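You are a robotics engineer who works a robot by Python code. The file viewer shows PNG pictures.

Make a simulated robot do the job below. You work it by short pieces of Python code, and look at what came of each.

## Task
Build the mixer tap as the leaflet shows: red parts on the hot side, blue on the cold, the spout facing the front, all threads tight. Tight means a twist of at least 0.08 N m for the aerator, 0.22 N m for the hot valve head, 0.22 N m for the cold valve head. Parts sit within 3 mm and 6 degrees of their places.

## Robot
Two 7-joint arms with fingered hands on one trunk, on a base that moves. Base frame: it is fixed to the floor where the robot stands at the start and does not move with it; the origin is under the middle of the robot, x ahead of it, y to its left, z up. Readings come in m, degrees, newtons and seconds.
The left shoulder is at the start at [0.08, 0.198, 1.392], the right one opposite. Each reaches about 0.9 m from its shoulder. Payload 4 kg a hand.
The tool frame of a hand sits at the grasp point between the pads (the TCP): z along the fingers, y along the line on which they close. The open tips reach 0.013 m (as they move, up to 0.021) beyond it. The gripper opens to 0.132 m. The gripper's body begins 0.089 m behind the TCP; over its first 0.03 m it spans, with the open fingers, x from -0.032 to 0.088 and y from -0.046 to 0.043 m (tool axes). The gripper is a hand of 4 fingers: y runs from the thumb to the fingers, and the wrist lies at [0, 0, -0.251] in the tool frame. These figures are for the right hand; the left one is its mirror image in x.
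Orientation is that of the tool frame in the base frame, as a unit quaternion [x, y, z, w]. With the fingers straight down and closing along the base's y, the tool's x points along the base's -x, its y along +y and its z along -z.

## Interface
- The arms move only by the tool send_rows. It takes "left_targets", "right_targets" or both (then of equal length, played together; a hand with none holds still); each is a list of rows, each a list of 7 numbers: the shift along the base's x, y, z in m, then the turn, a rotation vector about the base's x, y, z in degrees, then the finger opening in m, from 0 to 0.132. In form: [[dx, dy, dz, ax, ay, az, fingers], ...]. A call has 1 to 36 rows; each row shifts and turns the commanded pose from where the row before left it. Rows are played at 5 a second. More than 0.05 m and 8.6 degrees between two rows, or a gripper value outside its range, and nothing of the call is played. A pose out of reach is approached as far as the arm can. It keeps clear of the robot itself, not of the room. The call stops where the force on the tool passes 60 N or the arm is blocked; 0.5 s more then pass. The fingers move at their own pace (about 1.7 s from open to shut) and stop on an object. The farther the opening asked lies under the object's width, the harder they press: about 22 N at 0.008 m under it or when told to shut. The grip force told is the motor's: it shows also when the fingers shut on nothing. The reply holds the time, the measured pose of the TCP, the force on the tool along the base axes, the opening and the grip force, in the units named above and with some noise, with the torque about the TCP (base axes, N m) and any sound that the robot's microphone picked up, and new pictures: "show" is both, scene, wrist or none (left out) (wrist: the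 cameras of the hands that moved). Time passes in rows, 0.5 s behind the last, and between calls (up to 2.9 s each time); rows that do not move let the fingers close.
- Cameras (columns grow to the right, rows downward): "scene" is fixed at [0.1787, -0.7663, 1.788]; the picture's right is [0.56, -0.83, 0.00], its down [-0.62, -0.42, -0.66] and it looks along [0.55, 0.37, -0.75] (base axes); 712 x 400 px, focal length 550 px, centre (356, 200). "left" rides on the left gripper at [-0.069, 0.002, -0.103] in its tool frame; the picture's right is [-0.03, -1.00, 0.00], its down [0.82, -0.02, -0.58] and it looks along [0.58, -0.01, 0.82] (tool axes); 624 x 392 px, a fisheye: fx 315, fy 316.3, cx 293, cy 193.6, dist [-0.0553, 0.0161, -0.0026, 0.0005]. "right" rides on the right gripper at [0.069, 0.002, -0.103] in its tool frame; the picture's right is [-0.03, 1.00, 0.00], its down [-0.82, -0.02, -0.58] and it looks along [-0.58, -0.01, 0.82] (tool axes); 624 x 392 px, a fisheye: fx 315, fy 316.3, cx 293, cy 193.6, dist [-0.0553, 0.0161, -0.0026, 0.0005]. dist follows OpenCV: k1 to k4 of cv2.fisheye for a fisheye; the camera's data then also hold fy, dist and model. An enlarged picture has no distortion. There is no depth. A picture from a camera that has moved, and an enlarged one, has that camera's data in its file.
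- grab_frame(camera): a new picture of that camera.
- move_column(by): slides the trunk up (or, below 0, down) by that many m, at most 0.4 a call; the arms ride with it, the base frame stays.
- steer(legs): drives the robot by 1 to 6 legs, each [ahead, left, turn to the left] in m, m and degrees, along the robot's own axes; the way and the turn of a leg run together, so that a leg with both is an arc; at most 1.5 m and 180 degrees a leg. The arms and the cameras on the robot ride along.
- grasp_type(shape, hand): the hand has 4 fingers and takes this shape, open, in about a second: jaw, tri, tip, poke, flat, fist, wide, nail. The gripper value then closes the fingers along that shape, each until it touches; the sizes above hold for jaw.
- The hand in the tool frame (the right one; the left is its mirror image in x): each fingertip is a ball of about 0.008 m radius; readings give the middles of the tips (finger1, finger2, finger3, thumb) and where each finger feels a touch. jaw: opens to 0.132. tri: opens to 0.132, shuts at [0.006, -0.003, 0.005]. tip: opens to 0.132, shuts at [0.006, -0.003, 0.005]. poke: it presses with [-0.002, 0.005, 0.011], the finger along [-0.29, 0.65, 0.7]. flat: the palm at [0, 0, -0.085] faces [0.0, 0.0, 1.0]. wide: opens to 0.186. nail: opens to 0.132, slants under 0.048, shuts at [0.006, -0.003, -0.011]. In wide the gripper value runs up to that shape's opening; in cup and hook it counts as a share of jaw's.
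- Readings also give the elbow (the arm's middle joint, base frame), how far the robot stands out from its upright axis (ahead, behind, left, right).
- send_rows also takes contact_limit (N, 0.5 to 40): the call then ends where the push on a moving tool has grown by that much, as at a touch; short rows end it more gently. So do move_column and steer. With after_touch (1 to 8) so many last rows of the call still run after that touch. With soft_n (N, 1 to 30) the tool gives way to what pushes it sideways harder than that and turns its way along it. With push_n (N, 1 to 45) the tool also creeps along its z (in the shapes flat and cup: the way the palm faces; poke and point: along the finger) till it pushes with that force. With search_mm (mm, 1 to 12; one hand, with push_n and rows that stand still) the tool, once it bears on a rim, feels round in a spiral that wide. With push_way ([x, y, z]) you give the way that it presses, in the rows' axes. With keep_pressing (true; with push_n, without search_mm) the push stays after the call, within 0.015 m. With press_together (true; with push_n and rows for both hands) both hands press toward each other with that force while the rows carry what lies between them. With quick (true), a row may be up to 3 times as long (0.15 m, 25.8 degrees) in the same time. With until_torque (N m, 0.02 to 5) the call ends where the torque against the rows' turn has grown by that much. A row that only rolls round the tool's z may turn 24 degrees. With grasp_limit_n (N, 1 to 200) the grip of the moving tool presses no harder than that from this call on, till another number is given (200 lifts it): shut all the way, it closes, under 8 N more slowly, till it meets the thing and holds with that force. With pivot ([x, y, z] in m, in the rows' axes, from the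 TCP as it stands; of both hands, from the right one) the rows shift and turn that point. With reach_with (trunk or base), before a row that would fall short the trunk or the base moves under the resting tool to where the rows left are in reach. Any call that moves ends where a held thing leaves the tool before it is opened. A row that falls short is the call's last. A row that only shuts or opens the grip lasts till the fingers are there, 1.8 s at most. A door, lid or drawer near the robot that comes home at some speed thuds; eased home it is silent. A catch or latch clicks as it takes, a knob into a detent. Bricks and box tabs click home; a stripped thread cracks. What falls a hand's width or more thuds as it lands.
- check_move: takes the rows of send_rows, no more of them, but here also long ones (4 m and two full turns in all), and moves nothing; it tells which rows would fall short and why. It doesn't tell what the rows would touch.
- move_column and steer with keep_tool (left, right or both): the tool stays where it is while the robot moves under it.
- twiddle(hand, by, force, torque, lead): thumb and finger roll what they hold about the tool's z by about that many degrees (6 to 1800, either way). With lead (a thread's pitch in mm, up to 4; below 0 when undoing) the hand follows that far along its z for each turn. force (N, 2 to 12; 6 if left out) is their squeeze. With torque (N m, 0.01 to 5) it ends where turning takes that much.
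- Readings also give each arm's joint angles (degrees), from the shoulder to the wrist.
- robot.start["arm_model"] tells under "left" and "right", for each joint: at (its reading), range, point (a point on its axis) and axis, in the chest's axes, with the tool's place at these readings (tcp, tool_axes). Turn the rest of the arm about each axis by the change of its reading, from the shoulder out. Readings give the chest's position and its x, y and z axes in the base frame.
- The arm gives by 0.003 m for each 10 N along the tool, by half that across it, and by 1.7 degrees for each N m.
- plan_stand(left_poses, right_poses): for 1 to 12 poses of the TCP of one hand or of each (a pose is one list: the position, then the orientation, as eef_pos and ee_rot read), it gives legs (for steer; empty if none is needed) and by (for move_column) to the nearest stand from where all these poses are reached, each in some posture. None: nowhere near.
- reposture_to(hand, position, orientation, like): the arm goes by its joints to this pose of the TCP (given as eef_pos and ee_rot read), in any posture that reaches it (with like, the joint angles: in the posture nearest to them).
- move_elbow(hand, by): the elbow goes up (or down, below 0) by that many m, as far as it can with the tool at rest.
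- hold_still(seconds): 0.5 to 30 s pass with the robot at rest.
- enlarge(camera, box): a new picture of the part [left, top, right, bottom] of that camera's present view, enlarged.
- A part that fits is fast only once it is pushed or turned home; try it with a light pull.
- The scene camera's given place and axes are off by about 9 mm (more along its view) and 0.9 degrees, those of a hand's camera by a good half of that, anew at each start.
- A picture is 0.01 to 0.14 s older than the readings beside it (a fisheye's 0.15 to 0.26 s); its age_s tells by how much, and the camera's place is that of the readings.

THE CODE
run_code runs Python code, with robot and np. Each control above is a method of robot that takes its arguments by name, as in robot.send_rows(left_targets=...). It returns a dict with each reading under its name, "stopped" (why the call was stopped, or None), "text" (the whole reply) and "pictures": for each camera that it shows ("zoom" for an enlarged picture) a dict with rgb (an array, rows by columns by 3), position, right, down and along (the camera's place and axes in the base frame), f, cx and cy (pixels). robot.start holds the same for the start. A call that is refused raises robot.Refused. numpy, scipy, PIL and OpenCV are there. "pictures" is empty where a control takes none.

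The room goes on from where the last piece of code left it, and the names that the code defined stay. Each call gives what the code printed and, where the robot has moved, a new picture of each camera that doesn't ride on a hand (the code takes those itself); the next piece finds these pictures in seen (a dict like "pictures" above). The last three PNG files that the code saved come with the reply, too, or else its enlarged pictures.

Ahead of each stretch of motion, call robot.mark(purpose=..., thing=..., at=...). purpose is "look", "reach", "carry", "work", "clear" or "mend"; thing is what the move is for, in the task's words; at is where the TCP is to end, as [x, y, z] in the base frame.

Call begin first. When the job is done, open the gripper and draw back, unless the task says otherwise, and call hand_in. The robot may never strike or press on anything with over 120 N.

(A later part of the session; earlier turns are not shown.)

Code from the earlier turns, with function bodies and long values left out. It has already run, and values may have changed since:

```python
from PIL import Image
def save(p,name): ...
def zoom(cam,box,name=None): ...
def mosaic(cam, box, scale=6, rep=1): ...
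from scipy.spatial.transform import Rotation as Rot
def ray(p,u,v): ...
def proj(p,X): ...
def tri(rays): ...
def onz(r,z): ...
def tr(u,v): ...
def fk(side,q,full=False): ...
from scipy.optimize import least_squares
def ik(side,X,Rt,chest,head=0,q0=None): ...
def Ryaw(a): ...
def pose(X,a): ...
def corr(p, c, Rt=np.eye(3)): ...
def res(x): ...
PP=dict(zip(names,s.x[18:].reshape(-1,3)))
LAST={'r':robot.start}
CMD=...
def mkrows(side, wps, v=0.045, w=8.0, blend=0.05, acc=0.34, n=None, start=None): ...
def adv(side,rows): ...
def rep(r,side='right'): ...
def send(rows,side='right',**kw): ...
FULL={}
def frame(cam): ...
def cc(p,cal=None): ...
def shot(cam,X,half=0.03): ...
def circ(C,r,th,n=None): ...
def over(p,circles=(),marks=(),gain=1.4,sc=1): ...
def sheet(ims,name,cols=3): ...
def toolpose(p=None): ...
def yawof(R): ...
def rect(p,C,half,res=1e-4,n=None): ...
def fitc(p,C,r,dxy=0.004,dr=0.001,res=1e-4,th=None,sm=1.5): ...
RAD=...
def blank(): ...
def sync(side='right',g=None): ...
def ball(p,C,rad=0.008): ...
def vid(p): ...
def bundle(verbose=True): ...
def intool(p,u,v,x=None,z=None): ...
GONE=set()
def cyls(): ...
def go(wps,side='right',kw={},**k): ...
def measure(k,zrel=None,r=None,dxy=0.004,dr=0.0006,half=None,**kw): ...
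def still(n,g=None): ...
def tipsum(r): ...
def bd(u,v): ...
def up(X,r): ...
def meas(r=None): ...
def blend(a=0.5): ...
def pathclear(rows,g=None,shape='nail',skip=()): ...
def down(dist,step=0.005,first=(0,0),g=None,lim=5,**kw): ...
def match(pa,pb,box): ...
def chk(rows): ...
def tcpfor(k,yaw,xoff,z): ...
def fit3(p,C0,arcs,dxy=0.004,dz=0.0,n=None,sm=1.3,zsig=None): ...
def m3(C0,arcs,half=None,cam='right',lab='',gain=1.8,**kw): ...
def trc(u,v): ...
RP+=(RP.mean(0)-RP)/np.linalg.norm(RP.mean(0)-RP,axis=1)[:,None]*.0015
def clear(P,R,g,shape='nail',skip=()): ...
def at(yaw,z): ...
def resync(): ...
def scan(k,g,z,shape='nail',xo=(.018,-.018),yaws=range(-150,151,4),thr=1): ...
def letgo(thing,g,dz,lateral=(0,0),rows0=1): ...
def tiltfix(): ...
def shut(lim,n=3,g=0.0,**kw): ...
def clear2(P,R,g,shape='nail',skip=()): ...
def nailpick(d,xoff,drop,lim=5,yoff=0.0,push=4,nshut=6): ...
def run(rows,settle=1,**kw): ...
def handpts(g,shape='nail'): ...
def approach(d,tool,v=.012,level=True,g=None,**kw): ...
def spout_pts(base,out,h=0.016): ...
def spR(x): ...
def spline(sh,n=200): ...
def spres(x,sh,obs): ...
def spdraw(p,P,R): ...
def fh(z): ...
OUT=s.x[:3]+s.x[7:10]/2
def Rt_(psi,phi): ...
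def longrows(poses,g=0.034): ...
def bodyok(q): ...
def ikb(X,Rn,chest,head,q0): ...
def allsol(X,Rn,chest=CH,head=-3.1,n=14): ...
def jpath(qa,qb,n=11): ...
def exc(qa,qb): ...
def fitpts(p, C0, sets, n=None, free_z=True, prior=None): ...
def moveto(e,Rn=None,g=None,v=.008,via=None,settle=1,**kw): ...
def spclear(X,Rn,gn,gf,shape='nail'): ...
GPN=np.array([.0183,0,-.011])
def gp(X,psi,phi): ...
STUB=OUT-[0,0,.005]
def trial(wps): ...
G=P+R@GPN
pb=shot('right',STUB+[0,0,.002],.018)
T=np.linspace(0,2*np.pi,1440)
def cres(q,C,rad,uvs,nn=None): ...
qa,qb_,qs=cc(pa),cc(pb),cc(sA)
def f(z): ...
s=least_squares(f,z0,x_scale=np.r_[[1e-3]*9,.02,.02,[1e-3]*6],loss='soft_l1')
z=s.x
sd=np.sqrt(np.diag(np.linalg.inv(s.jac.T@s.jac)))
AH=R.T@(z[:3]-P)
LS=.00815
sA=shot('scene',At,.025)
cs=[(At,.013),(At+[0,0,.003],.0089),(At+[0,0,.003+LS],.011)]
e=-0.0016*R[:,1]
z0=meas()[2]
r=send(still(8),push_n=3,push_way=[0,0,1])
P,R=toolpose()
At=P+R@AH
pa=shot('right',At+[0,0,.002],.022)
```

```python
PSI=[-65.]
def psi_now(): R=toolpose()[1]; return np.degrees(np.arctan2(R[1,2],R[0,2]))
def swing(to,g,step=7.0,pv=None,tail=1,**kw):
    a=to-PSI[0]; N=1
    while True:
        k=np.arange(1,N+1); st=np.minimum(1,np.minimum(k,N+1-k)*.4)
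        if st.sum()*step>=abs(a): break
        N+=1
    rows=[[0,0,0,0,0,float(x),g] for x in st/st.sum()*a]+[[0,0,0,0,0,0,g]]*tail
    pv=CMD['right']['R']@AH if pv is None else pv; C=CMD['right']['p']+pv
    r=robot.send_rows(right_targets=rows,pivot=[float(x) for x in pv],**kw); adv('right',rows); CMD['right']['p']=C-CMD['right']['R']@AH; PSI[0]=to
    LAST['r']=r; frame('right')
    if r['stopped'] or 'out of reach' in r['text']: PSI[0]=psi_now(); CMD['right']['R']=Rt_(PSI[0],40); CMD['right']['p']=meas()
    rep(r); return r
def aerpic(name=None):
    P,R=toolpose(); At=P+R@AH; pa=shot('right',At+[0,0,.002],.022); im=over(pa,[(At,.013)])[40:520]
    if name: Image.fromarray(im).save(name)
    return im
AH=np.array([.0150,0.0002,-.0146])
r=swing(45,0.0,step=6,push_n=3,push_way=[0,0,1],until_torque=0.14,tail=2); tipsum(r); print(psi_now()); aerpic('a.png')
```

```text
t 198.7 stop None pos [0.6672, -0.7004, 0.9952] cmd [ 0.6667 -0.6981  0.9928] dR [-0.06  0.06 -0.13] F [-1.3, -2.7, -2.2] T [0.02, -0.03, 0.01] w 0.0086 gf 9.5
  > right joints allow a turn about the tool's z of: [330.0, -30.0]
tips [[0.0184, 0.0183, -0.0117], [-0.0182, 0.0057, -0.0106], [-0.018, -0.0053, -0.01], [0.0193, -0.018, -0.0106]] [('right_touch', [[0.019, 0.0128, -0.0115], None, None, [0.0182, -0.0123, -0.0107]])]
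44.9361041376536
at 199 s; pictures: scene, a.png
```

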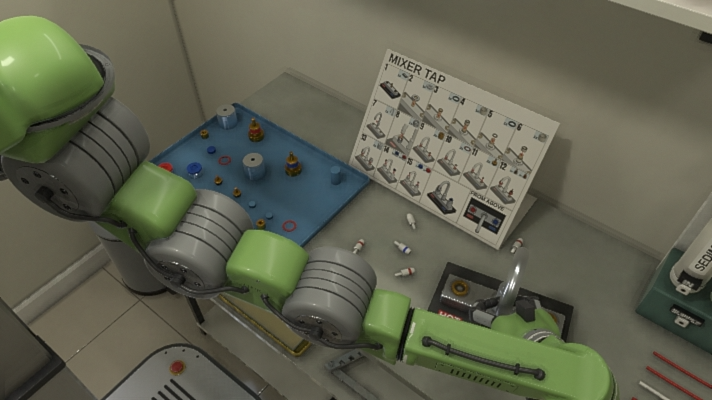

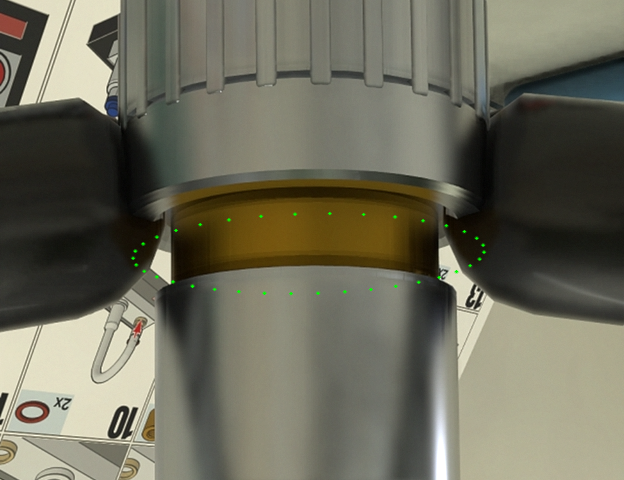

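```python
r=send([[0,0,-0.0007,0,0,0,0.0]]*4+still(3),contact_limit=4.5); frame('right'); tipsum(r); aerpic('a.png')
```

```text
t 200.2 stop None pos [0.6674, -0.6997, 0.9949] cmd [ 0.6667 -0.6981  0.99  ] dR [0.08 0.12 0.05] F [0.6, -1.9, 2.1] T [-0.03, 0.05, 0.0] w 0.0089 gf 10.2
  > right joints allow a turn about the tool's z of: [330.0, -30.0]
tips [[0.0184, 0.0183, -0.0117], [-0.0182, 0.0057, -0.0106], [-0.018, -0.0053, -0.01], [0.0193, -0.018, -0.0106]] [('right_touch', [[0.0195, 0.0125, -0.0099], None, None, [0.018, -0.0133, -0.0096]])]
at 200 s; pictures: scene, a.png
```

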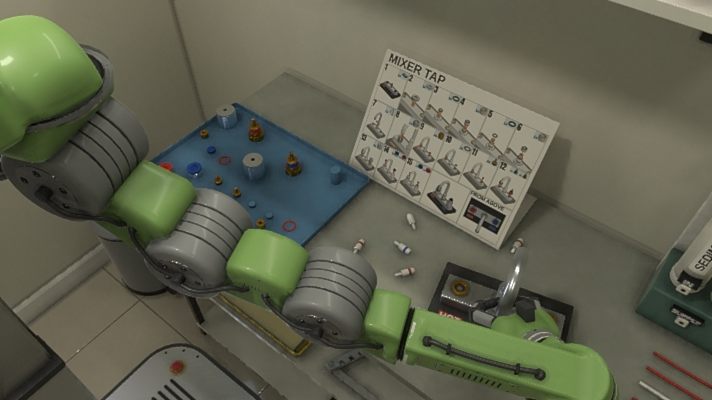

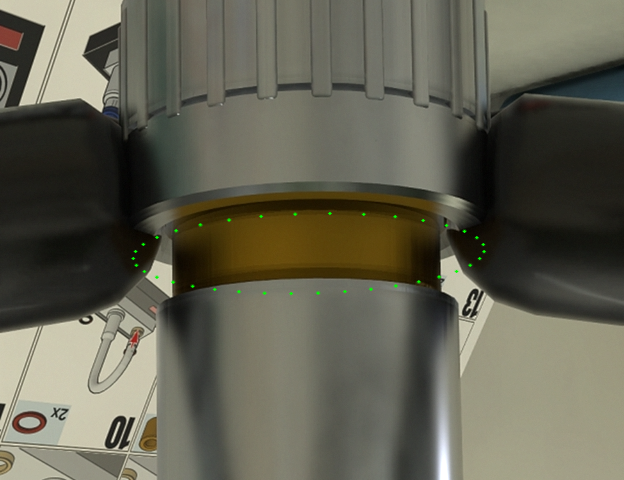

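```python
print([spclear(*gp(OUT-[0,0,.013],a,40),.02,-.004) for a in(-75,-70,-65,-60)],[spclear(*gp(OUT-[0,0,.013],a,40),.04,.04) for a in(-75,-70,-65,-60)])
def cycle(a0=-66,a1=48,dz=0.0,lim=10,ut=0.10,step=7.5,pitch=.0015):
    # open, swing back, shut
    a=a0-PSI[0]; N=int(np.ceil(abs(a)/8.5))+1; w=np.ones(N); w[0]=w[-1]=.5; w=w/w.sum()
    rows=[[0,0,0,0,0,0,0.039]]+[[0,0,float(dz*x),0,0,float(a*x),0.039] for x in w]+[[0,0,0,0,0,0,0.039]]+still(5,0.0)
    pv=CMD['right']['R']@AH; C=CMD['right']['p']+pv+[0,0,dz]
    r=robot.send_rows(right_targets=rows,pivot=[float(x) for x in pv],grasp_limit_n=lim); adv('right',rows); CMD['right']['p']=C-CMD['right']['R']@AH; PSI[0]=a0; rep(r); frame('right')
    if r['stopped'] or 'out of reach' in r['text']: return r,[aerpic()]
    if r['right_grip_force']<lim*.7: r=send(still(2,0.0)); frame('right')
    tipsum(r); im=aerpic()
    if r['right_grip_force']<lim*.7: return r,[im]
    a=a1-a0; N=int(np.ceil(a/step))+1; w=np.ones(N); w[0]=w[-1]=.5; w=w/w.sum(); dz2=pitch*a/360
    rows=[[0,0,float(dz2*x),0,0,float(a*x),0.0] for x in w]
    pv=CMD['right']['R']@AH; C=CMD['right']['p']+pv+[0,0,dz2]
    r=robot.send_rows(right_targets=rows,pivot=[float(x) for x in pv],until_torque=ut); adv('right',rows); CMD['right']['p']=C-CMD['right']['R']@AH; PSI[0]=a1; LAST['r']=r; frame('right')
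    if r['stopped'] or 'out of reach' in r['text']: PSI[0]=psi_now(); CMD['right']['R']=Rt_(PSI[0],40); CMD['right']['p']=C-CMD['right']['R']@AH
    rep(r); return r,[im,aerpic()]
r,ims=cycle(dz=-0.003); sheet(ims,'a.png')
```

```text
[5, 5, 5, 5] [8, 11, 13, 15]
t 206.7 stop None pos [0.6615, -0.7312, 0.9913] cmd [ 0.6601 -0.7318  0.987 ] dR [ 0.07 -0.06  0.17] F [-1.6, -0.4, 0.3] T [-0.02, 0.01, 0.0] w 0.0107 gf 10.0
  > right joints allow a turn about the tool's z of: [220.0, -110.0]
tips [[0.0182, 0.0195, -0.0111], [-0.0182, 0.0057, -0.0106], [-0.0181, -0.0059, -0.0107], [0.0193, -0.018, -0.0106]] [('right_touch', [[0.0181, 0.0148, -0.0108], None, None, [0.0183, -0.0131, -0.0093]])]
t 210.5 stop None pos [0.6668, -0.6989, 0.9907] cmd [ 0.6659 -0.6973  0.9874] dR [ 0.19 -0.18  0.09] F [0.8, -1.8, 3.1] T [-0.06, 0.04, 0.02] w 0.01 gf 9.9
  > right joints allow a turn about the tool's z of: [330.0, -30.0]
at 210 s; pictures: scene, a.png
```

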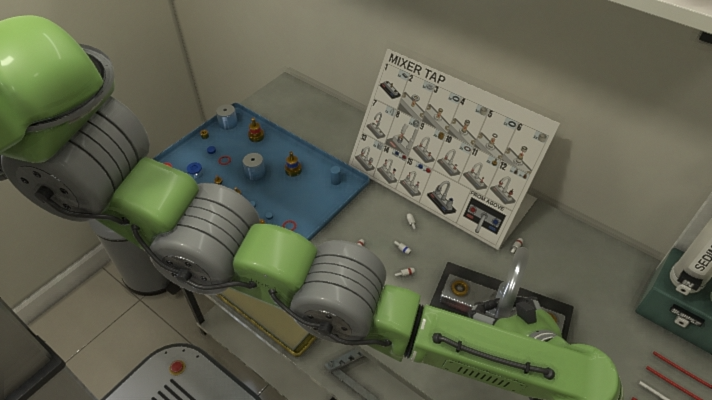

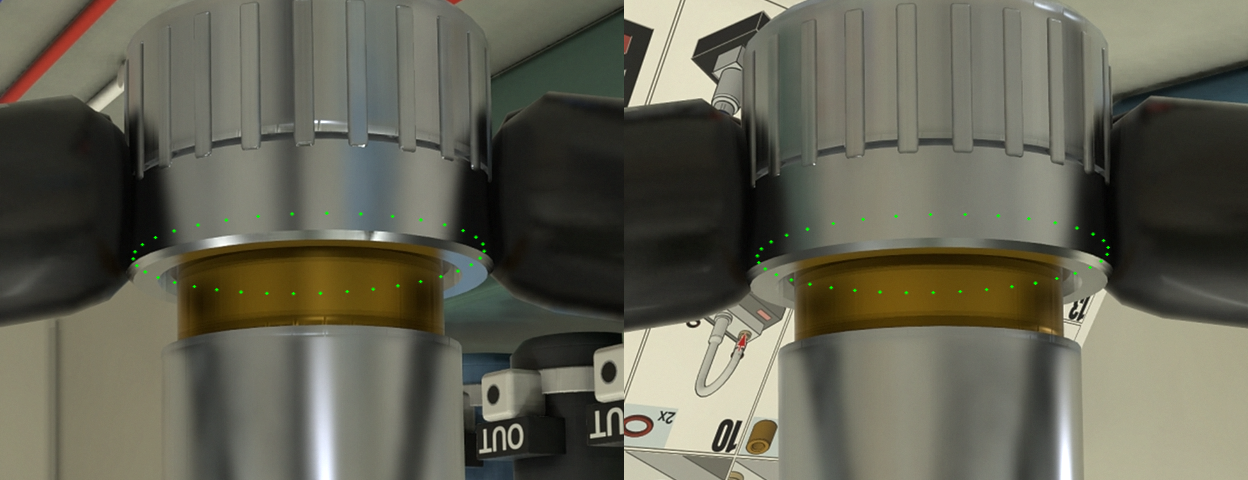

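```python
out=[]
for i in range(2):
    r,ims=cycle(dz=0.0003,lim=6,ut=0.08); out.append(ims[-1][150:400])
    if r['stopped'] or len(ims)<2: break
sheet(out,'a.png',cols=2)
```

```text
t 217.8 stop None pos [0.6606, -0.7311, 0.9914] cmd [ 0.6601 -0.7318  0.9877] dR [0.04 0.08 0.1 ] F [-0.8, -0.2, 0.8] T [-0.01, 0.05, 0.04] w 0.0108 gf 5.8
  > right joints allow a turn about the tool's z of: [220.0, -110.0]
tips [[0.0184, 0.0203, -0.0109], [-0.0181, 0.0073, -0.0111], [-0.0171, -0.0048, -0.0113], [0.0187, -0.0175, -0.0112]] [('right_touch', [[0.0165, 0.0138, -0.0096], None, None, [0.0189, -0.0131, -0.0094]])]
t 221.7 stop None pos [0.6666, -0.7006, 0.9923] cmd [ 0.6659 -0.6973  0.9882] dR [-0.26 -0.55  0.22] F [-0.1, -4.0, 0.4] T [-0.03, -0.01, 0.03] w 0.0107 gf 5.8
  > right joints allow a turn about the tool's z of: [330.0, -30.0]
t 229.2 stop None pos [0.6598, -0.7324, 0.9913] cmd [ 0.6601 -0.7318  0.9885] dR [ 0.14  0.14 -0.01] F [0.1, -0.9, 0.6] T [-0.01, 0.01, 0.02] w 0.0113 gf 6.2
  > right joints allow a turn about the tool's z of: [220.0, -110.0]
tips [[0.0178, 0.0204, -0.0109], [-0.018, 0.0058, -0.0117], [-0.0183, -0.0059, -0.0116], [0.0197, -0.0175, -0.0109]] [('right_touch', [[0.0194, 0.0145, -0.0105], None, None, [0.0184, -0.0131, -0.0117]])]
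t 233.0 stop None pos [0.6665, -0.6996, 0.9921] cmd [ 0.6659 -0.6973  0.989 ] dR [ 0.14 -0.21 -0.05] F [-0.1, -4.2, 2.1] T [-0.06, 0.01, 0.06] w 0.0115 gf 6.0
  > right joints allow a turn about the tool's z of: [330.0, -30.0]
at 233 s; pictures: scene, a.png
```

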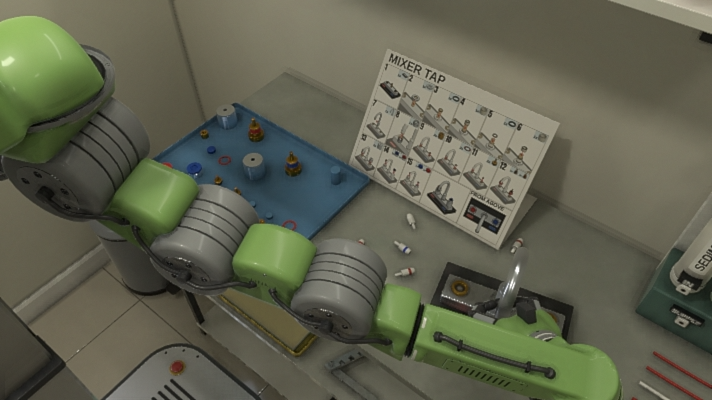

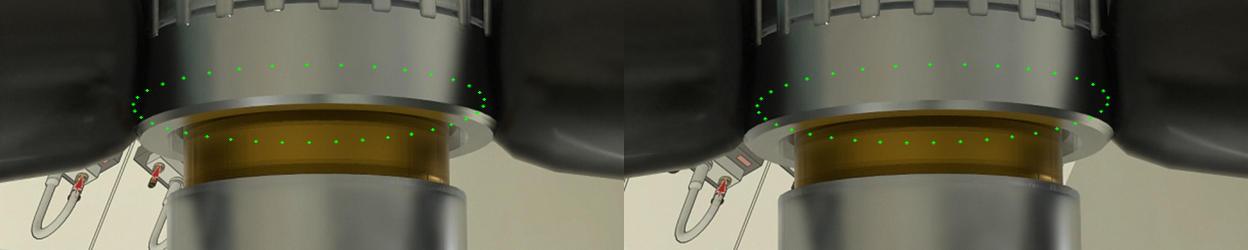

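```python
OFFS=[0.0]
def cycle(a0=-66,a1=48,dz=0.0,lim=10,ut=0.10,step=7.5,pitch=.0015,dy=-0.0009):
    a=a0-PSI[0]; N=int(np.ceil(abs(a)/8.5))+1; w=np.ones(N); w[0]=w[-1]=.5; w=w/w.sum(); by=-OFFS[0]
    rows=[[0,0,0,0,0,0,0.039]]+[[0,float(by*x),float(dz*x),0,0,float(a*x),0.039] for x in w]+still(6,0.0)
    pv=CMD['right']['R']@AH; C=CMD['right']['p']+pv+[0,by,dz]; OFFS[0]=0
    r=robot.send_rows(right_targets=rows,pivot=[float(x) for x in pv],grasp_limit_n=lim); adv('right',rows); CMD['right']['p']=C-CMD['right']['R']@AH; PSI[0]=a0; LAST['r']=r; frame('right')
    if r['stopped'] or 'out of reach' in r['text']: rep(r); return r,[aerpic()]
    if r['right_grip_force']<lim*.7: r=robot.send_rows(right_targets=still(2,0.0)); frame('right')
    print('grip',r['right_grip_force'],r['right_force'],r['right_torque'],[l for l in r['text'].split('\n') if 'heard' in l]); im=aerpic()
    if r['right_grip_force']<lim*.7: return r,[im]
    a=a1-a0; N=int(np.ceil(a/step))+1; w=np.ones(N); w[0]=w[-1]=.5; w=w/w.sum(); dz2=pitch*a/360
    rows=[[0,float(dy*x),float(dz2*x),0,0,float(a*x),0.0] for x in w]
    pv=CMD['right']['R']@AH; C=CMD['right']['p']+pv
    r=robot.send_rows(right_targets=rows,pivot=[float(x) for x in pv],until_torque=ut); adv('right',rows); PSI[0]=a1; LAST['r']=r; frame('right'); fr=1
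    if r['stopped'] or 'out of reach' in r['text']: PSI[0]=psi_now(); CMD['right']['R']=Rt_(PSI[0],40); fr=(PSI[0]-a0)/a
    OFFS[0]=dy*fr; CMD['right']['p']=C+[0,dy*fr,dz2*fr]-CMD['right']['R']@AH
    rep(r); return r,[im,aerpic()]
out=[]
for i in range(3):
    r,ims=cycle(dz=0.0002,lim=6,ut=0.08); out.append(ims[-1][150:400])
    if r['stopped'] or len(ims)<2: break
sheet(out,'a.png',cols=2)
```

```text
grip 6.6 [-1.4, -0.3, 0.3] [0.0, 0.03, 0.03] []
t 244.6 stop None pos [0.6658, -0.6995, 0.9913] cmd [ 0.6659 -0.6982  0.9897] dR [ 0.38  0.12 -0.31] F [1.1, -3.3, 2.5] T [-0.06, 0.01, 0.03] w 0.0099 gf 6.0
  > right joints allow a turn about the tool's z of: [330.0, -30.0]
grip 6.5 [-0.2, -0.8, 0.8] [0.0, 0.04, -0.01] []
t 256.0 stop None pos [0.6678, -0.7002, 0.9915] cmd [ 0.6659 -0.6982  0.9903] dR [ 0.17 -0.03 -0.03] F [0.4, -1.7, -2.8] T [0.06, -0.04, 0.02] w 0.0102 gf 5.9
  > right joints allow a turn about the tool's z of: [330.0, -30.0]
grip 5.8 [-3.6, 1.2, 0.2] [0.01, 0.02, 0.0] []
t 267.0 stop None pos [0.6673, -0.6994, 0.9918] cmd [ 0.6659 -0.6982  0.991 ] dR [ 0.26  0.01 -0.22] F [1.0, -1.6, 0.4] T [0.02, 0.03, 0.03] w 0.0104 gf 6.1
  > right joints allow a turn about the tool's z of: [330.0, -30.0]
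at 267 s; pictures: scene, a.png
```

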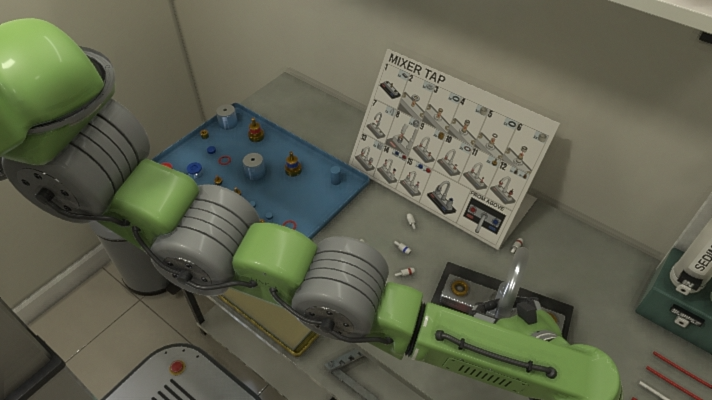

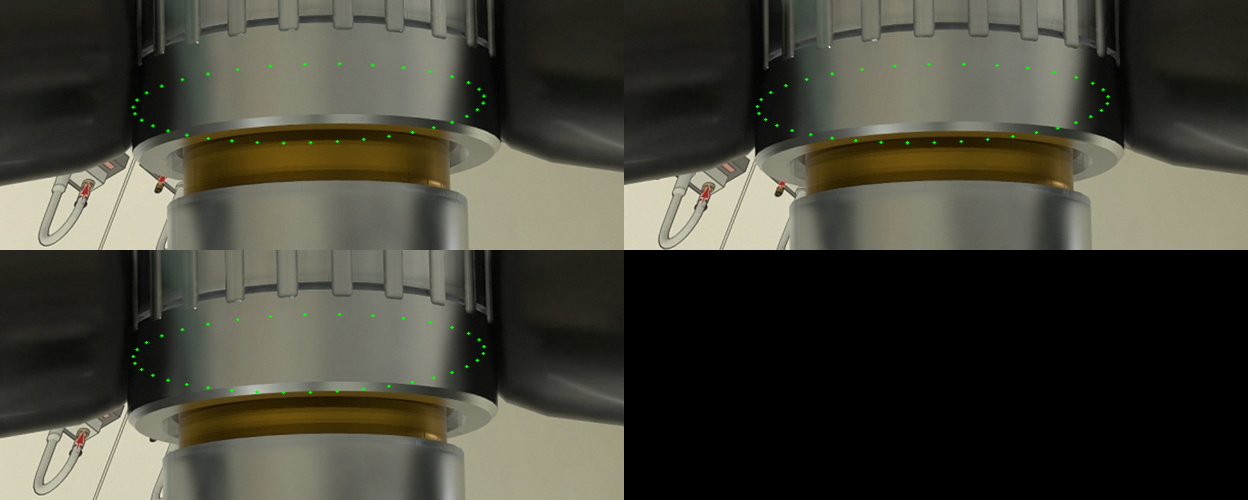

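```python
out=[]
for i in range(3):
    r,ims=cycle(dz=0.0008,lim=6,ut=0.08); out.append(ims[-1][150:400])
    if r['stopped'] or len(ims)<2: break
sheet(out,'a.png',cols=2)
```

```text
grip 5.9 [-1.7, -0.7, 0.4] [-0.02, 0.0, -0.01] []
t 277.8 stop None pos [0.6672, -0.7004, 0.9927] cmd [ 0.6659 -0.6982  0.9923] dR [ 0.17  0.19 -0.52] F [-0.6, 0.7, 2.3] T [-0.01, 0.04, -0.01] w 0.0105 gf 6.4
  > right joints allow a turn about the tool's z of: [330.0, -30.0]
grip 6.3 [-0.1, -0.4, -0.2] [-0.04, -0.01, -0.04] []
t 288.5 stop None pos [0.6671, -0.6996, 0.9935] cmd [ 0.6659 -0.6982  0.9936] dR [ 0.24  0.06 -0.26] F [1.0, 1.2, 3.4] T [-0.05, 0.05, 0.04] w 0.011 gf 5.7
  > right joints allow a turn about the tool's z of: [330.0, -30.0]
grip 6.5 [-0.6, -0.2, 0.1] [-0.02, 0.04, 0.01] []
t 300.4 stop stopped in row 17 (right hand): the torque grew by the amount asked; the commanded pose is now the measured one pos [0.6667, -0.7018, 0.9939] cmd [ 0.6661 -0.6984  0.9948] dR [ 0.66 -0.05 -0.29] F [-0.1, 0.8, 1.3] T [-0.02, 0.02, -0.1] w 0.0111 gf 6.0
  > right joints allow a turn about the tool's z of: [330.0, -30.0]
  > stopped in row 17 (right hand): the torque grew by the amount asked; the commanded pose is now the measured one
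at 300 s; pictures: scene, a.png
```

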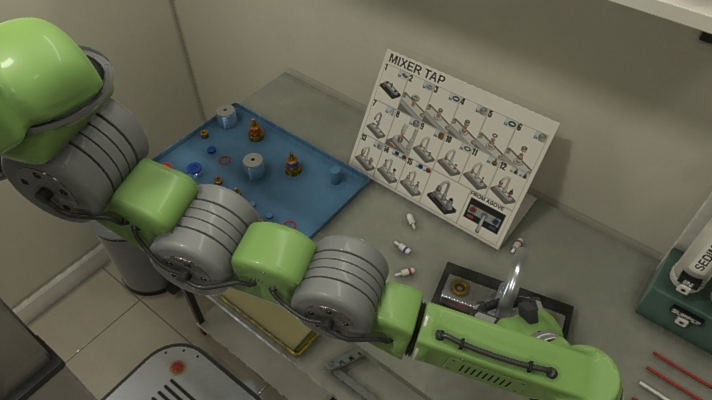

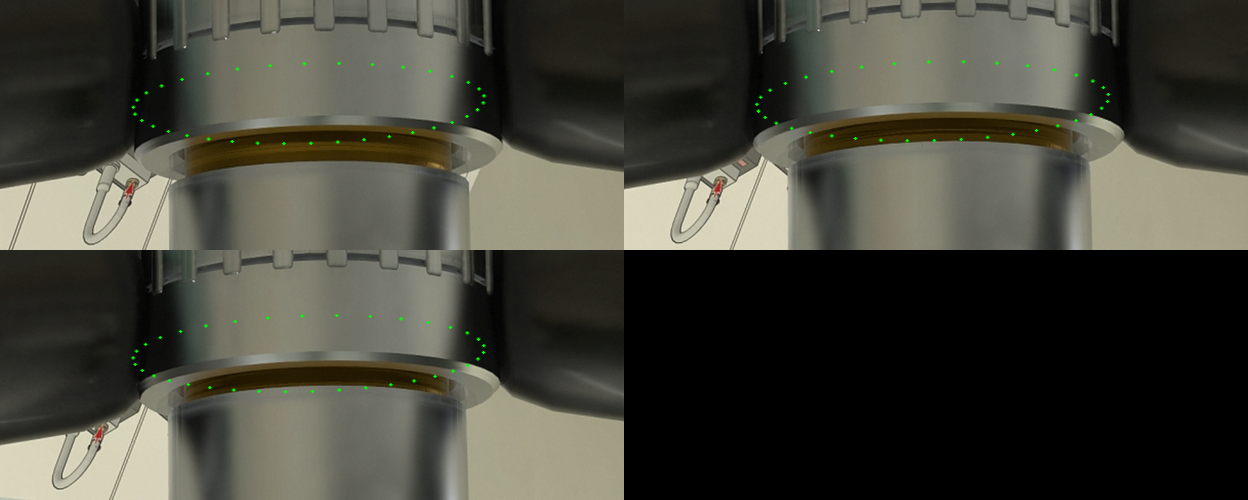

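```python
def tq(r):
    pv=CMD['right']['R']@AH; F=np.array(r['right_force']);T_=np.array(r['right_torque']); return round(float((T_-np.cross(pv,F))[2]),3)
r=robot.hold_still(seconds=1.0); rep(r); print(tq(r),psi_now()); print([l for l in r['text'].split('\n') if 'right_force' in l or 'right_torque' in l or 'mean' in l]); blank()
```

```text
t 301.4 stop None pos [0.6668, -0.7018, 0.994] cmd [ 0.6661 -0.6984  0.9948] dR [ 0.54 -0.05 -0.37] F [-1.3, 0.0, 0.6] T [0.01, -0.01, -0.1] w 0.011 gf 6.0
-0.08 47.25909366150348
['left_mean force: [0.0, -0.09, 0.28]', 'right_force: [-1.3, 0.0, 0.6]', 'right_mean force: [-0.74, 0.94, 1.39]', 'right_torque: [0.01, -0.01, -0.1]']
at 301 s; pictures: scene, z.png
```

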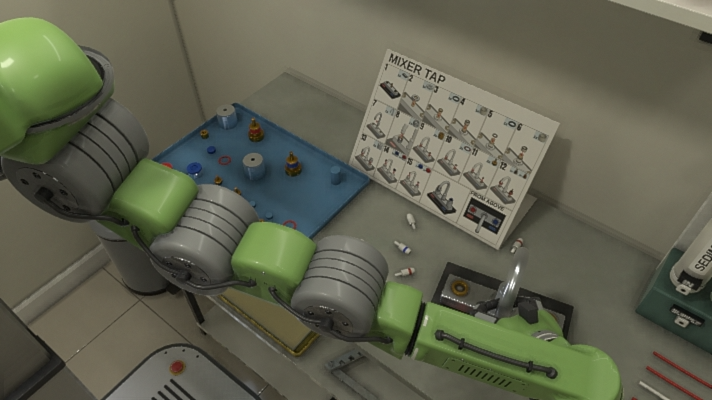

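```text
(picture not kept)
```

```python
a0=-5; a=a0-PSI[0]; N=int(np.ceil(abs(a)/8.5))+1; w=np.ones(N); w[0]=w[-1]=.5; w/=w.sum()
rows=[[0,0,0,0,0,0,0.039]]+[[0,float(.0004*x),0,0,0,float(a*x),0.039] for x in w]+still(6,0.0)
pv=CMD['right']['R']@AH; C=CMD['right']['p']+pv
r=robot.send_rows(right_targets=rows,pivot=[float(x) for x in pv],grasp_limit_n=11); adv('right',rows); CMD['right']['p']=C-CMD['right']['R']@AH; PSI[0]=a0; rep(r); frame('right'); tipsum(r); print(tq(r)); i0=aerpic()
r=swing(40,0.0,step=2.0,until_torque=0.12,tail=0); print(psi_now(),tq(r)); i1=aerpic()
ts=[]
for i in range(3):
    r=robot.hold_still(seconds=0.5); ts.append((r['right_torque'][2],r['right_mean force']))
pv=CMD['right']['R']@AH; print(ts,np.mean([t-np.cross(pv,F)[2] for t,F in ts])); frame('right')
sheet([i0,i1],'a.png')
```

```text
t 307.5 stop None pos [0.6732, -0.7178, 0.9946] cmd [ 0.6725 -0.7156  0.9948] dR [ 0.32 -0.12 -0.03] F [-0.6, -2.1, -0.4] T [0.0, -0.02, -0.01] w 0.0099 gf 10.4
  > right joints allow a turn about the tool's z of: [310.0, -50.0]
tips [[0.018, 0.0206, -0.0108], [-0.0181, 0.0068, -0.0122], [-0.0186, -0.0039, -0.0116], [0.0178, -0.018, -0.0101]] [('right_touch', [[0.0174, 0.0136, -0.0114], None, None, [0.0165, -0.013, -0.0099]])]
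-0.055
t 314.5 stop None pos [0.6657, -0.704, 0.9964] cmd [ 0.6679 -0.7003  0.9948] dR [ 0.02 -0.13 -0.68] F [-2.6, -7.7, 1.7] T [-0.16, 0.04, -0.1] w 0.01 gf 10.7
  > right joints allow a turn about the tool's z of: [320.0, -40.0]
39.43160292087756 -0.189
[(-0.08, [-2.62, -8.16, 1.88]), (-0.08, [-2.74, -7.83, 1.8]), (-0.08, [-2.49, -8.4, 1.39])] -0.1761209437394482
at 316 s; pictures: scene, a.png
```

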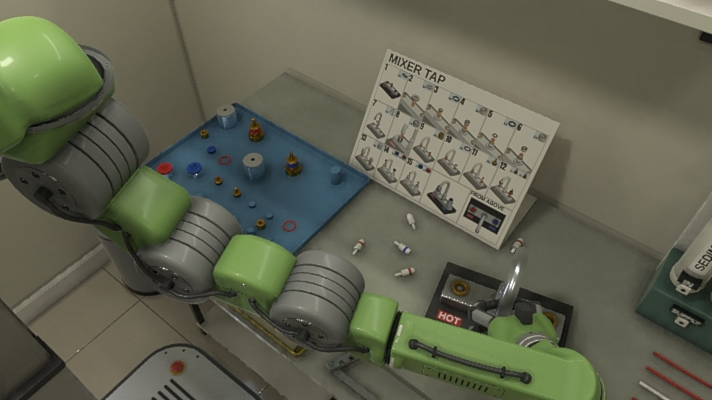

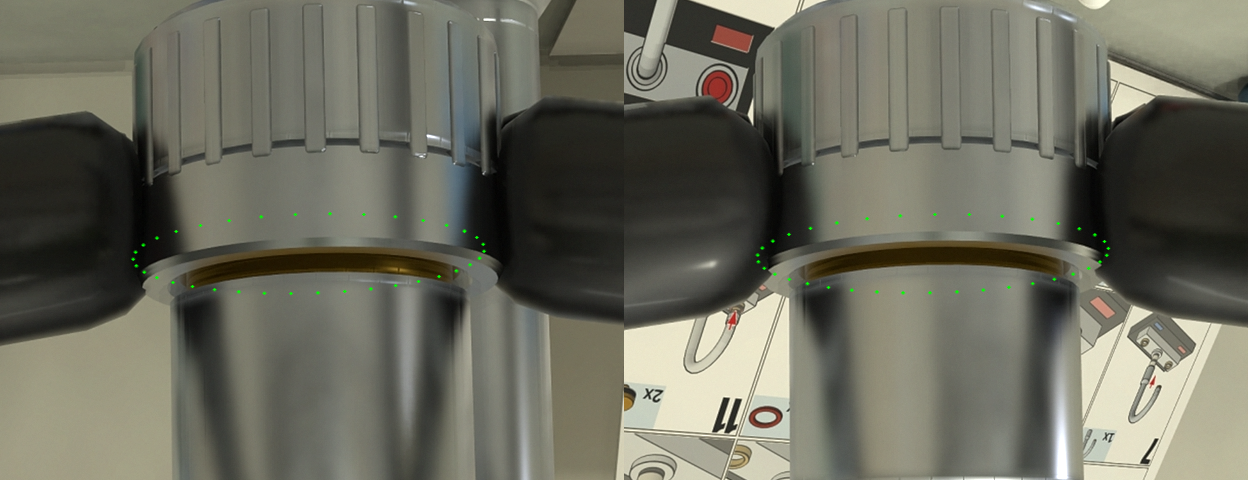

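```python
tipsum(r); P,R=toolpose(); tp=np.array([t for t in r['right_touch'] if t]); print((R@tp.mean(0))[:2]*1000,(CMD['right']['R']@AH)[:2]*1000)
pv=R@tp.mean(0); print(np.mean([t-np.cross(pv,F)[2] for t,F in ts]))
Image.fromarray(over(FULL['right'],sc=1.5,gain=1.6)).save('a.png')
```

```text
tips [[0.0181, 0.019, -0.0105], [-0.0178, 0.0075, -0.012], [-0.0186, -0.0039, -0.0116], [0.019, -0.0181, -0.0107]] [('right_touch', [[0.0194, 0.0142, -0.007], None, None, [0.0208, -0.0129, -0.0055]])]
[-14.0663 -10.7161] [-16.0822 -13.2335]
-0.16631822331164134
at 316 s; pictures: a.png
```

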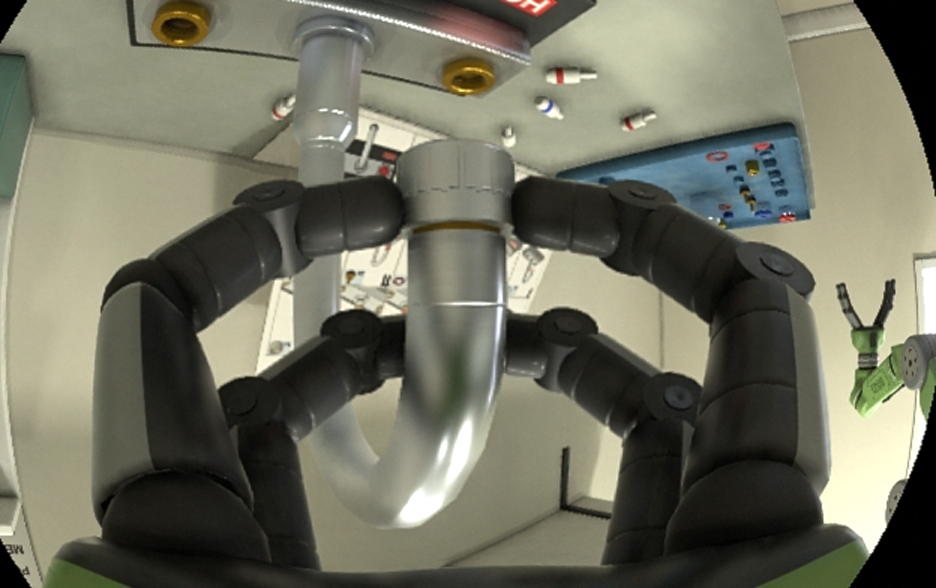

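```python
p=FULL['right']
for u,v in[(565,510),(610,517),(567,447)]:
    o,d=ray(cc(p),u/1.5,v/1.5); print([ (o+d*(x-o[0])/d[0]).round(3) for x in(1.0,1.19)])
PP['hot']=np.array([.7572,-.6108,.8713]);PP['cold']=np.array([.7855,-.7780,.8713]); RAD['pin']=.0165; PP['pin'][2]=.921
scan('seat2',.030,0.824,'tip'); scan('seat1',.030,0.824,'tip')
def scanv(k,g,z,shape,xo=(.018,-.018),yaws=range(-170,181,15)):
    for xoff in xo: print(k,xoff,[(a,int(clear(np.r_[PP[k][:2],z]-Ryaw(a)@[xoff,0,0],Ryaw(a),g,shape,(k,'stack'))[0])) for a in yaws])
scanv('hot',.03,.884,'tip');scanv('cold',.03,.884,'tip'); blank()
```

```text
[array([ 1.   , -0.186,  1.311]), array([1.19 , 0.08 , 1.442])]
[array([ 1.   , -0.033,  1.378]), array([1.19 , 0.301, 1.54 ])]
[array([ 1.   , -0.189,  1.201]), array([1.19 , 0.076, 1.283])]
seat2 tip 0.018 [(2.6, 'sh2', -122)]
seat2 tip -0.018 [(2.6, 'sh2', 58)]
seat1 tip 0.018 [(3.2, 'p6', -50), (6.1, 'p4', 6), (2.0, 'p4', 150)]
seat1 tip -0.018 [(4.9, 'p4', -22), (3.2, 'p6', 130)]
hot 0.018 [(-170, 8), (-155, 8), (-140, 0), (-125, 0), (-110, 9), (-95, 13), (-80, 12), (-65, 13), (-50, 8), (-35, 0), (-20, 0), (-5, 8), (10, 8), (25, 12), (40, 21), (55, 30), (70, 16), (85, 5), (100, 0), (115, 5), (130, 16), (145, 29), (160, 20), (175, 11)]
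hot -0.018 [(-170, 8), (-155, 12), (-140, 21), (-125, 32), (-110, 44), (-95, 48), (-80, 48), (-65, 48), (-50, 44), (-35, 32), (-20, 20), (-5, 11), (10, 8), (25, 8), (40, 0), (55, 0), (70, 9), (85, -6), (100, -24), (115, -7), (130, 8), (145, 0), (160, 0), (175, 8)]
cold 0.018 [(-170, 8), (-155, 12), (-140, 21), (-125, 29), (-110, 15), (-95, 5), (-80, 1), (-65, 6), (-50, 17), (-35, 31), (-20, 20), (-5, 12), (10, 8), (25, 8), (40, 0), (55, 0), (70, 9), (85, 14), (100, 13), (115, 13), (130, 8), (145, 0), (160, 0), (175, 9)]
cold -0.018 [(-170, 8), (-155, 8), (-140, 0), (-125, 0), (-110, 9), (-95, -8), (-80, -24), (-65, -4), (-50, 8), (-35, 0), (-20, 0), (-5, 9), (10, 8), (25, 12), (40, 21), (55, 33), (70, 45), (85, 48), (100, 49), (115, 48), (130, 44), (145, 32), (160, 20), (175, 12)]
at 316 s; pictures: z.png
```

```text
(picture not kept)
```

```python
print([(a,)+clear(tcpfor('seat2',a,-.018,.824),Ryaw(a),.026,'tip',('seat2',)) for a in range(48,72,3)])
robot.mark(purpose='clear',thing='aerator (step 8)',at=[0.74,-0.30,0.92])
c=CMD['right']['p'].copy(); Cg=c+CMD['right']['R']@GPN; st=dict(CMD['right']); st['g']=0.042
def gpc(d,psi,phi): Rn=Rt_(psi,phi); return (Cg+np.array(d)-Rn@GPN,Rn)
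rows=still(2,0.042)+mkrows('right',[gpc([-.012,-.006,0],25,40),gpc([-.05,-.004,0],0,40),gpc([-.07,.06,-.01],-15,45),((0.66,-0.50,0.95),Rt_(-15,70)),((0.76,-0.30,0.93),Ryaw(10))],start=st,blend=.03,v=.04)
P_=c.copy();R_=CMD['right']['R'].copy();o=[]
for w in rows:
    P_=P_+w[:3];R_=Rot.from_rotvec(np.radians(w[3:6])).as_matrix()@R_; o.append(spclear(P_,R_,.042,.042))
print(o,len(rows)); print(robot.check_move(right_targets=rows)['text'].split('\n')[0]); blank()
```

```text
[(48, 1.4, 'rim'), (51, 2.3, 'rim'), (54, 3.2, 'rim'), (57, 3.5, 'sh2'), (60, 2.2, 'sh2'), (63, 1.1, 'sh2'), (66, 0.3, 'sh2'), (69, -0.4, 'sh2')]
[13, 13, 12, 12, 9, 7, 12, 17, 21, 36, 44, 65, 92, 123, 156, 189, 214, 244, 278, 299, 310] 21
every row is in reach
at 316 s; pictures: scene, z.png
```

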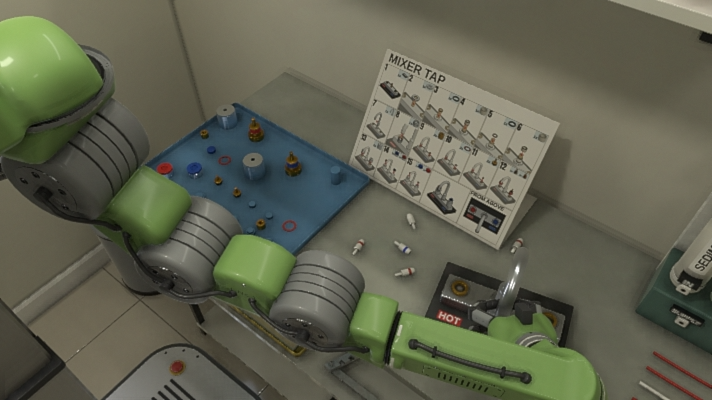

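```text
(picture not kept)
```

```python
r=run(rows,settle=0)
sA=shot('scene',OUT,.04); Image.fromarray(over(sA)).save('b.png')
def step(ahead,left):
    r=robot.steer(legs=[[ahead,left,0.0]]); LAST['r']=r; resync(); print('base',r['robot x, y, heading'],'chest',r['chest position'],r['stopped'],CMD['right']['p']); return r
def column(by):
    r=robot.move_column(by=by); LAST['r']=r; CMD['right']['p'][2]+=by; frame('right'); blend(); print('chest',r['chest position'],r['stopped']); return r
def shape(s):
    r=robot.grasp_type(shape=s,hand='right'); LAST['r']=r; CMD['right']['g']=0.132; return r
A=tcpfor('seat2',55,-.018,0.872)
robot.mark(purpose='reach',thing='valve seat for the hot side (step 9)',at=[float(x) for x in A-[0,0,.048]])
r=step(0.012,0.095); r=column(-0.05); r=shape('tip')
rows=mkrows('right',[((0.78,-0.03,0.90),None,0.03),(A+[-.005,-.01,.03],Ryaw(55),0.026),(A,)],blend=.04)
print(min(pathclear(rows,shape='tip',skip=('seat2',))))
r=run(rows); P,R=toolpose()
SEAT=[(-.0005,.01,'far'),(-.0155,.01,'near'),(0,.0058,'all')]
d,im=m3(PP['seat2'],SEAT,dz=.003,dxy=.004,gain=1.5)
sheet([im,over(FULL['right'],[(c_[1],c_[2]) for c_ in cyls() if c_[0] in('sh2','cb')],marks=RP[::3])],'a.png')
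```

```text
t 323.0 stop None pos [0.7595, -0.3008, 0.9308] cmd [ 0.76 -0.3   0.93] dR [ 0.02 -0.23 -0.02] F [-0.7, 0.0, -0.3] T [0.04, -0.01, -0.01] w 0.0418 gf 0.0
  > right joints allow a turn about the tool's z of: [230.0, -140.0]
base [0.309, 0.0272, -3.2] chest [0.3103, 0.0319, 1.3571] None [ 0.7762 -0.2063  0.9318]
chest [0.3094, 0.0283, 1.3092] None
(26.1, 'sh2')
t 329.7 stop None pos [0.8278, 0.1487, 0.8705] cmd [0.828 0.15  0.872] dR [ 0.   -0.26  0.13] F [0.6, -0.3, -0.8] T [-0.01, 0.01, -0.04] w 0.0265 gf 0.0
  > right joints allow a turn about the tool's z of: [240.0, -110.0]
 rel [  8.75  17.56 -49.6 ] tool [-19.14   3.11  49.69] score 0.98 abs [0.8365 0.1662 0.8212]
at 330 s; pictures: scene, b.png, a.png
```

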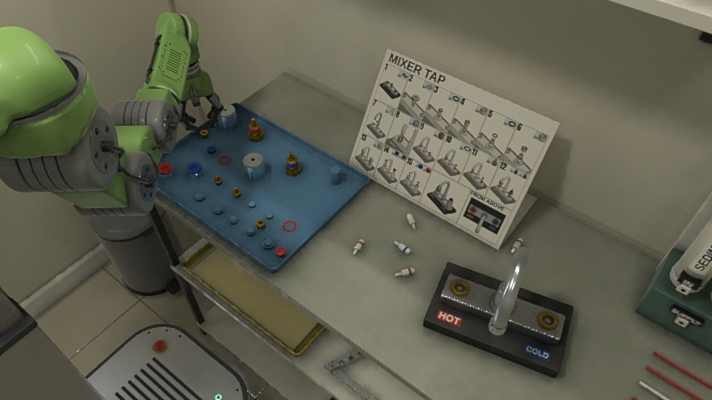

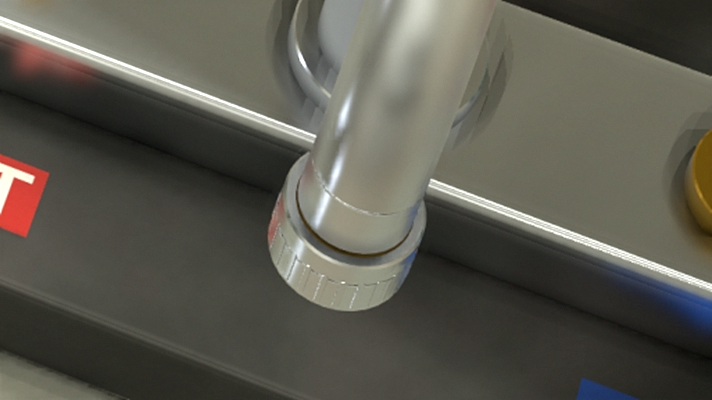

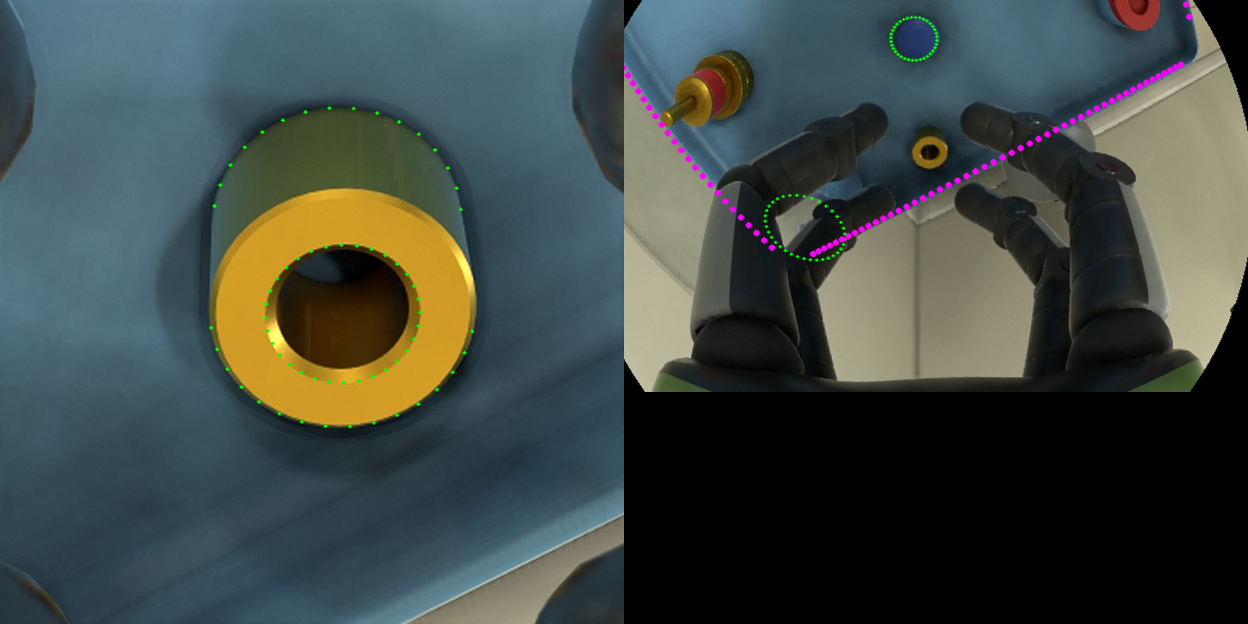

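```python
def approach(d,tool,v=.012,level=True,g=None,**kw):
    R=CMD['right']['R']; e=d-R@np.array(tool); c=CMD['right']['p'].copy()
    rows=mkrows('right',[(c+[e[0],e[1],e[2]*.3],None,g),(c+e,)],v=v,blend=.004,acc=.5)
    t=tiltfix()
    if level and np.linalg.norm(t)>.35: rows[0][3:6]=[float(x) for x in t*.7]
    r=send(rows,**kw); CMD['right']['R']=R; frame('right')
    if r['stopped']: CMD['right']['p']=meas()
    return r
def shut(lim,n=4):
    r=send(still(n,0.0),grasp_limit_n=lim)
    for i in range(2):
        if r['right_grip_force']<.7*min(lim,22): r=send(still(2,0.0))
    frame('right'); tipsum(r); return r
r=approach(d,[-.018,0,0.002],contact_limit=5)
if not r['stopped']: r=shut(9)
P,R=toolpose(); d,im=m3(P+R@[-.018,0,.002],SEAT,dz=.002,dxy=.002,gain=1.5); Image.fromarray(im).save('a.png')
```

```text
t 331.9 stop None pos [0.8267, 0.1521, 0.8218] cmd [0.8263 0.1521 0.8237] dR [-0.05 -0.15  0.13] F [-0.7, -0.5, -0.8] T [-0.02, 0.0, 0.02] w 0.0265 gf 0.0
  > right joints allow a turn about the tool's z of: [250.0, -100.0]
t 333.9 stop None pos [0.8267, 0.152, 0.8219] cmd [0.8263 0.1521 0.8237] dR [ 0.06 -0.36  0.13] F [-0.4, -0.4, -0.4] T [-0.01, 0.02, 0.01] w 0.0045 gf 8.9
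  > right joints allow a turn about the tool's z of: [250.0, -100.0]
tips [[0.0179, 0.0054, 0.0041], [-0.0185, 0.0149, 0.0056], [-0.0179, -0.0148, 0.0044], [0.0191, -0.0053, 0.0039]] [('right_touch', [None, [-0.0164, 0.0091, 0.0049], [-0.017, -0.0103, 0.0056], None])]
 rel [ 9.75 13.05 -0.47] tool [-16.27  -0.5    0.56] score 1.05 abs [0.8377 0.1639 0.8233]
at 334 s; pictures: scene, a.png
```

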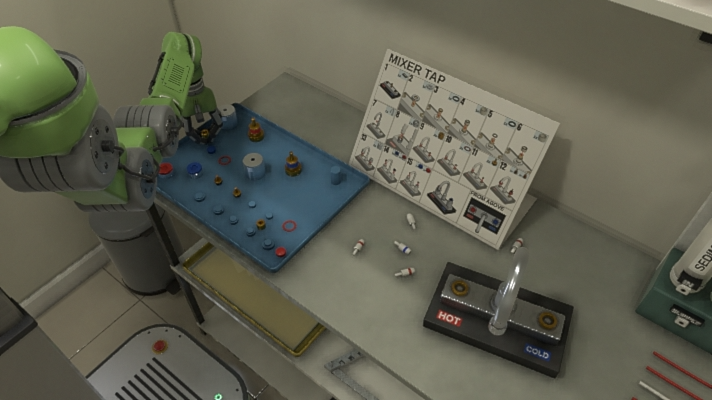

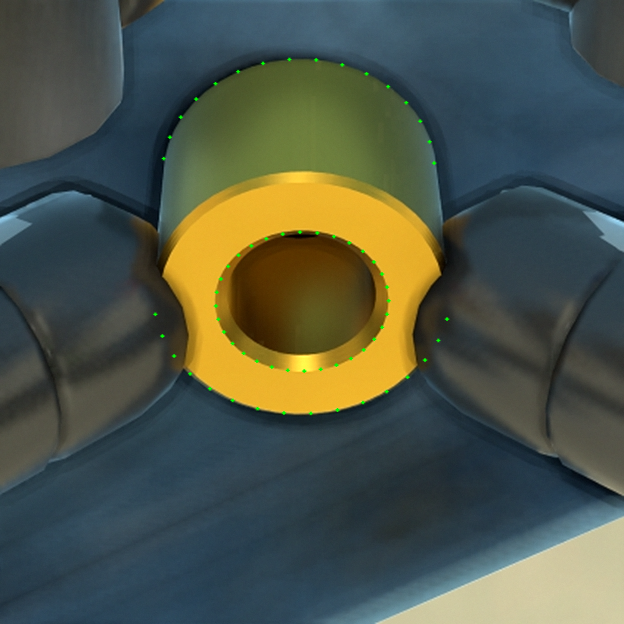

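```python
HELD=np.array([-.0163,-.0005,.0006]); GONE.add('seat2')
def carry(k,yaw,zt,thing,shape_,via=None,lift=.06,g=.01,zend=None):
    Rn=Ryaw(yaw); A=np.r_[PP[k][:2],zt]-Rn@HELD*[1,1,0]; c=CMD['right']['p'].copy()
    robot.mark(purpose='carry',thing=thing,at=[float(A[0]),float(A[1]),float(zend or zt)])
    w=[(c+[0,0,lift],CMD['right']['R'].copy())]+(via or [])+[(A+[0,0.012,.03],Rn),(A,)]
    rows=mkrows('right',w,blend=.05); pc=pathclear(rows,g,shape_,skip=(k,)); print(len(rows),min(pc[1:]),pc[-1])
    if min(pc[1:])[0]<3: print('NOT RUN',pc); return None
    r=run(rows)
    if r: tipsum(r)
    return r
r=carry('hot',-40,0.8713+.0166+.008,'valve seat for the hot side (step 9)','tip',via=[((0.78,-0.05,0.905),),((0.755,-0.45,0.915),)],lift=.075,zend=.884)
P,R=toolpose()
dh,im=m3(P+R@HELD,SEAT,dz=.001,dxy=.0015,gain=1.5,lab='held',half=.035)
BOSS=[(-.0003,.0161,'all'),(0,.0113,'all')]
dq,im2=m3(PP['hot'],BOSS,dxy=.004,lab='boss',half=.03)
sheet([im,im2],'a.png')
```

```text
21 (32.5, 'sh2') (37.4, 'pin')
t 339.4 stop None pos [0.7456, -0.5986, 0.8971] cmd [ 0.745  -0.5999  0.8959] dR [-0.25 -0.03  0.12] F [0.4, 0.3, -0.4] T [-0.02, -0.02, 0.0] w 0.0044 gf 9.4
  > right joints allow a turn about the tool's z of: [230.0, -120.0]
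tips [[0.0179, 0.0054, 0.0041], [-0.0183, 0.0134, 0.0051], [-0.0179, -0.0148, 0.0044], [0.0191, -0.0053, 0.0039]] [('right_touch', [None, [-0.0168, 0.0092, 0.0056], [-0.0168, -0.0107, 0.0052], None])]
held rel [ 11.84 -10.59  -0.86] tool [-15.87  -0.52   0.93] score 0.74 abs [ 0.7584 -0.6094  0.8954]
boss rel [ 12.1  -11.56 -24.99] tool [-16.6   -1.04  25.06] score 0.55 abs [ 0.7587 -0.6104  0.8713]
at 339 s; pictures: scene, a.png
```

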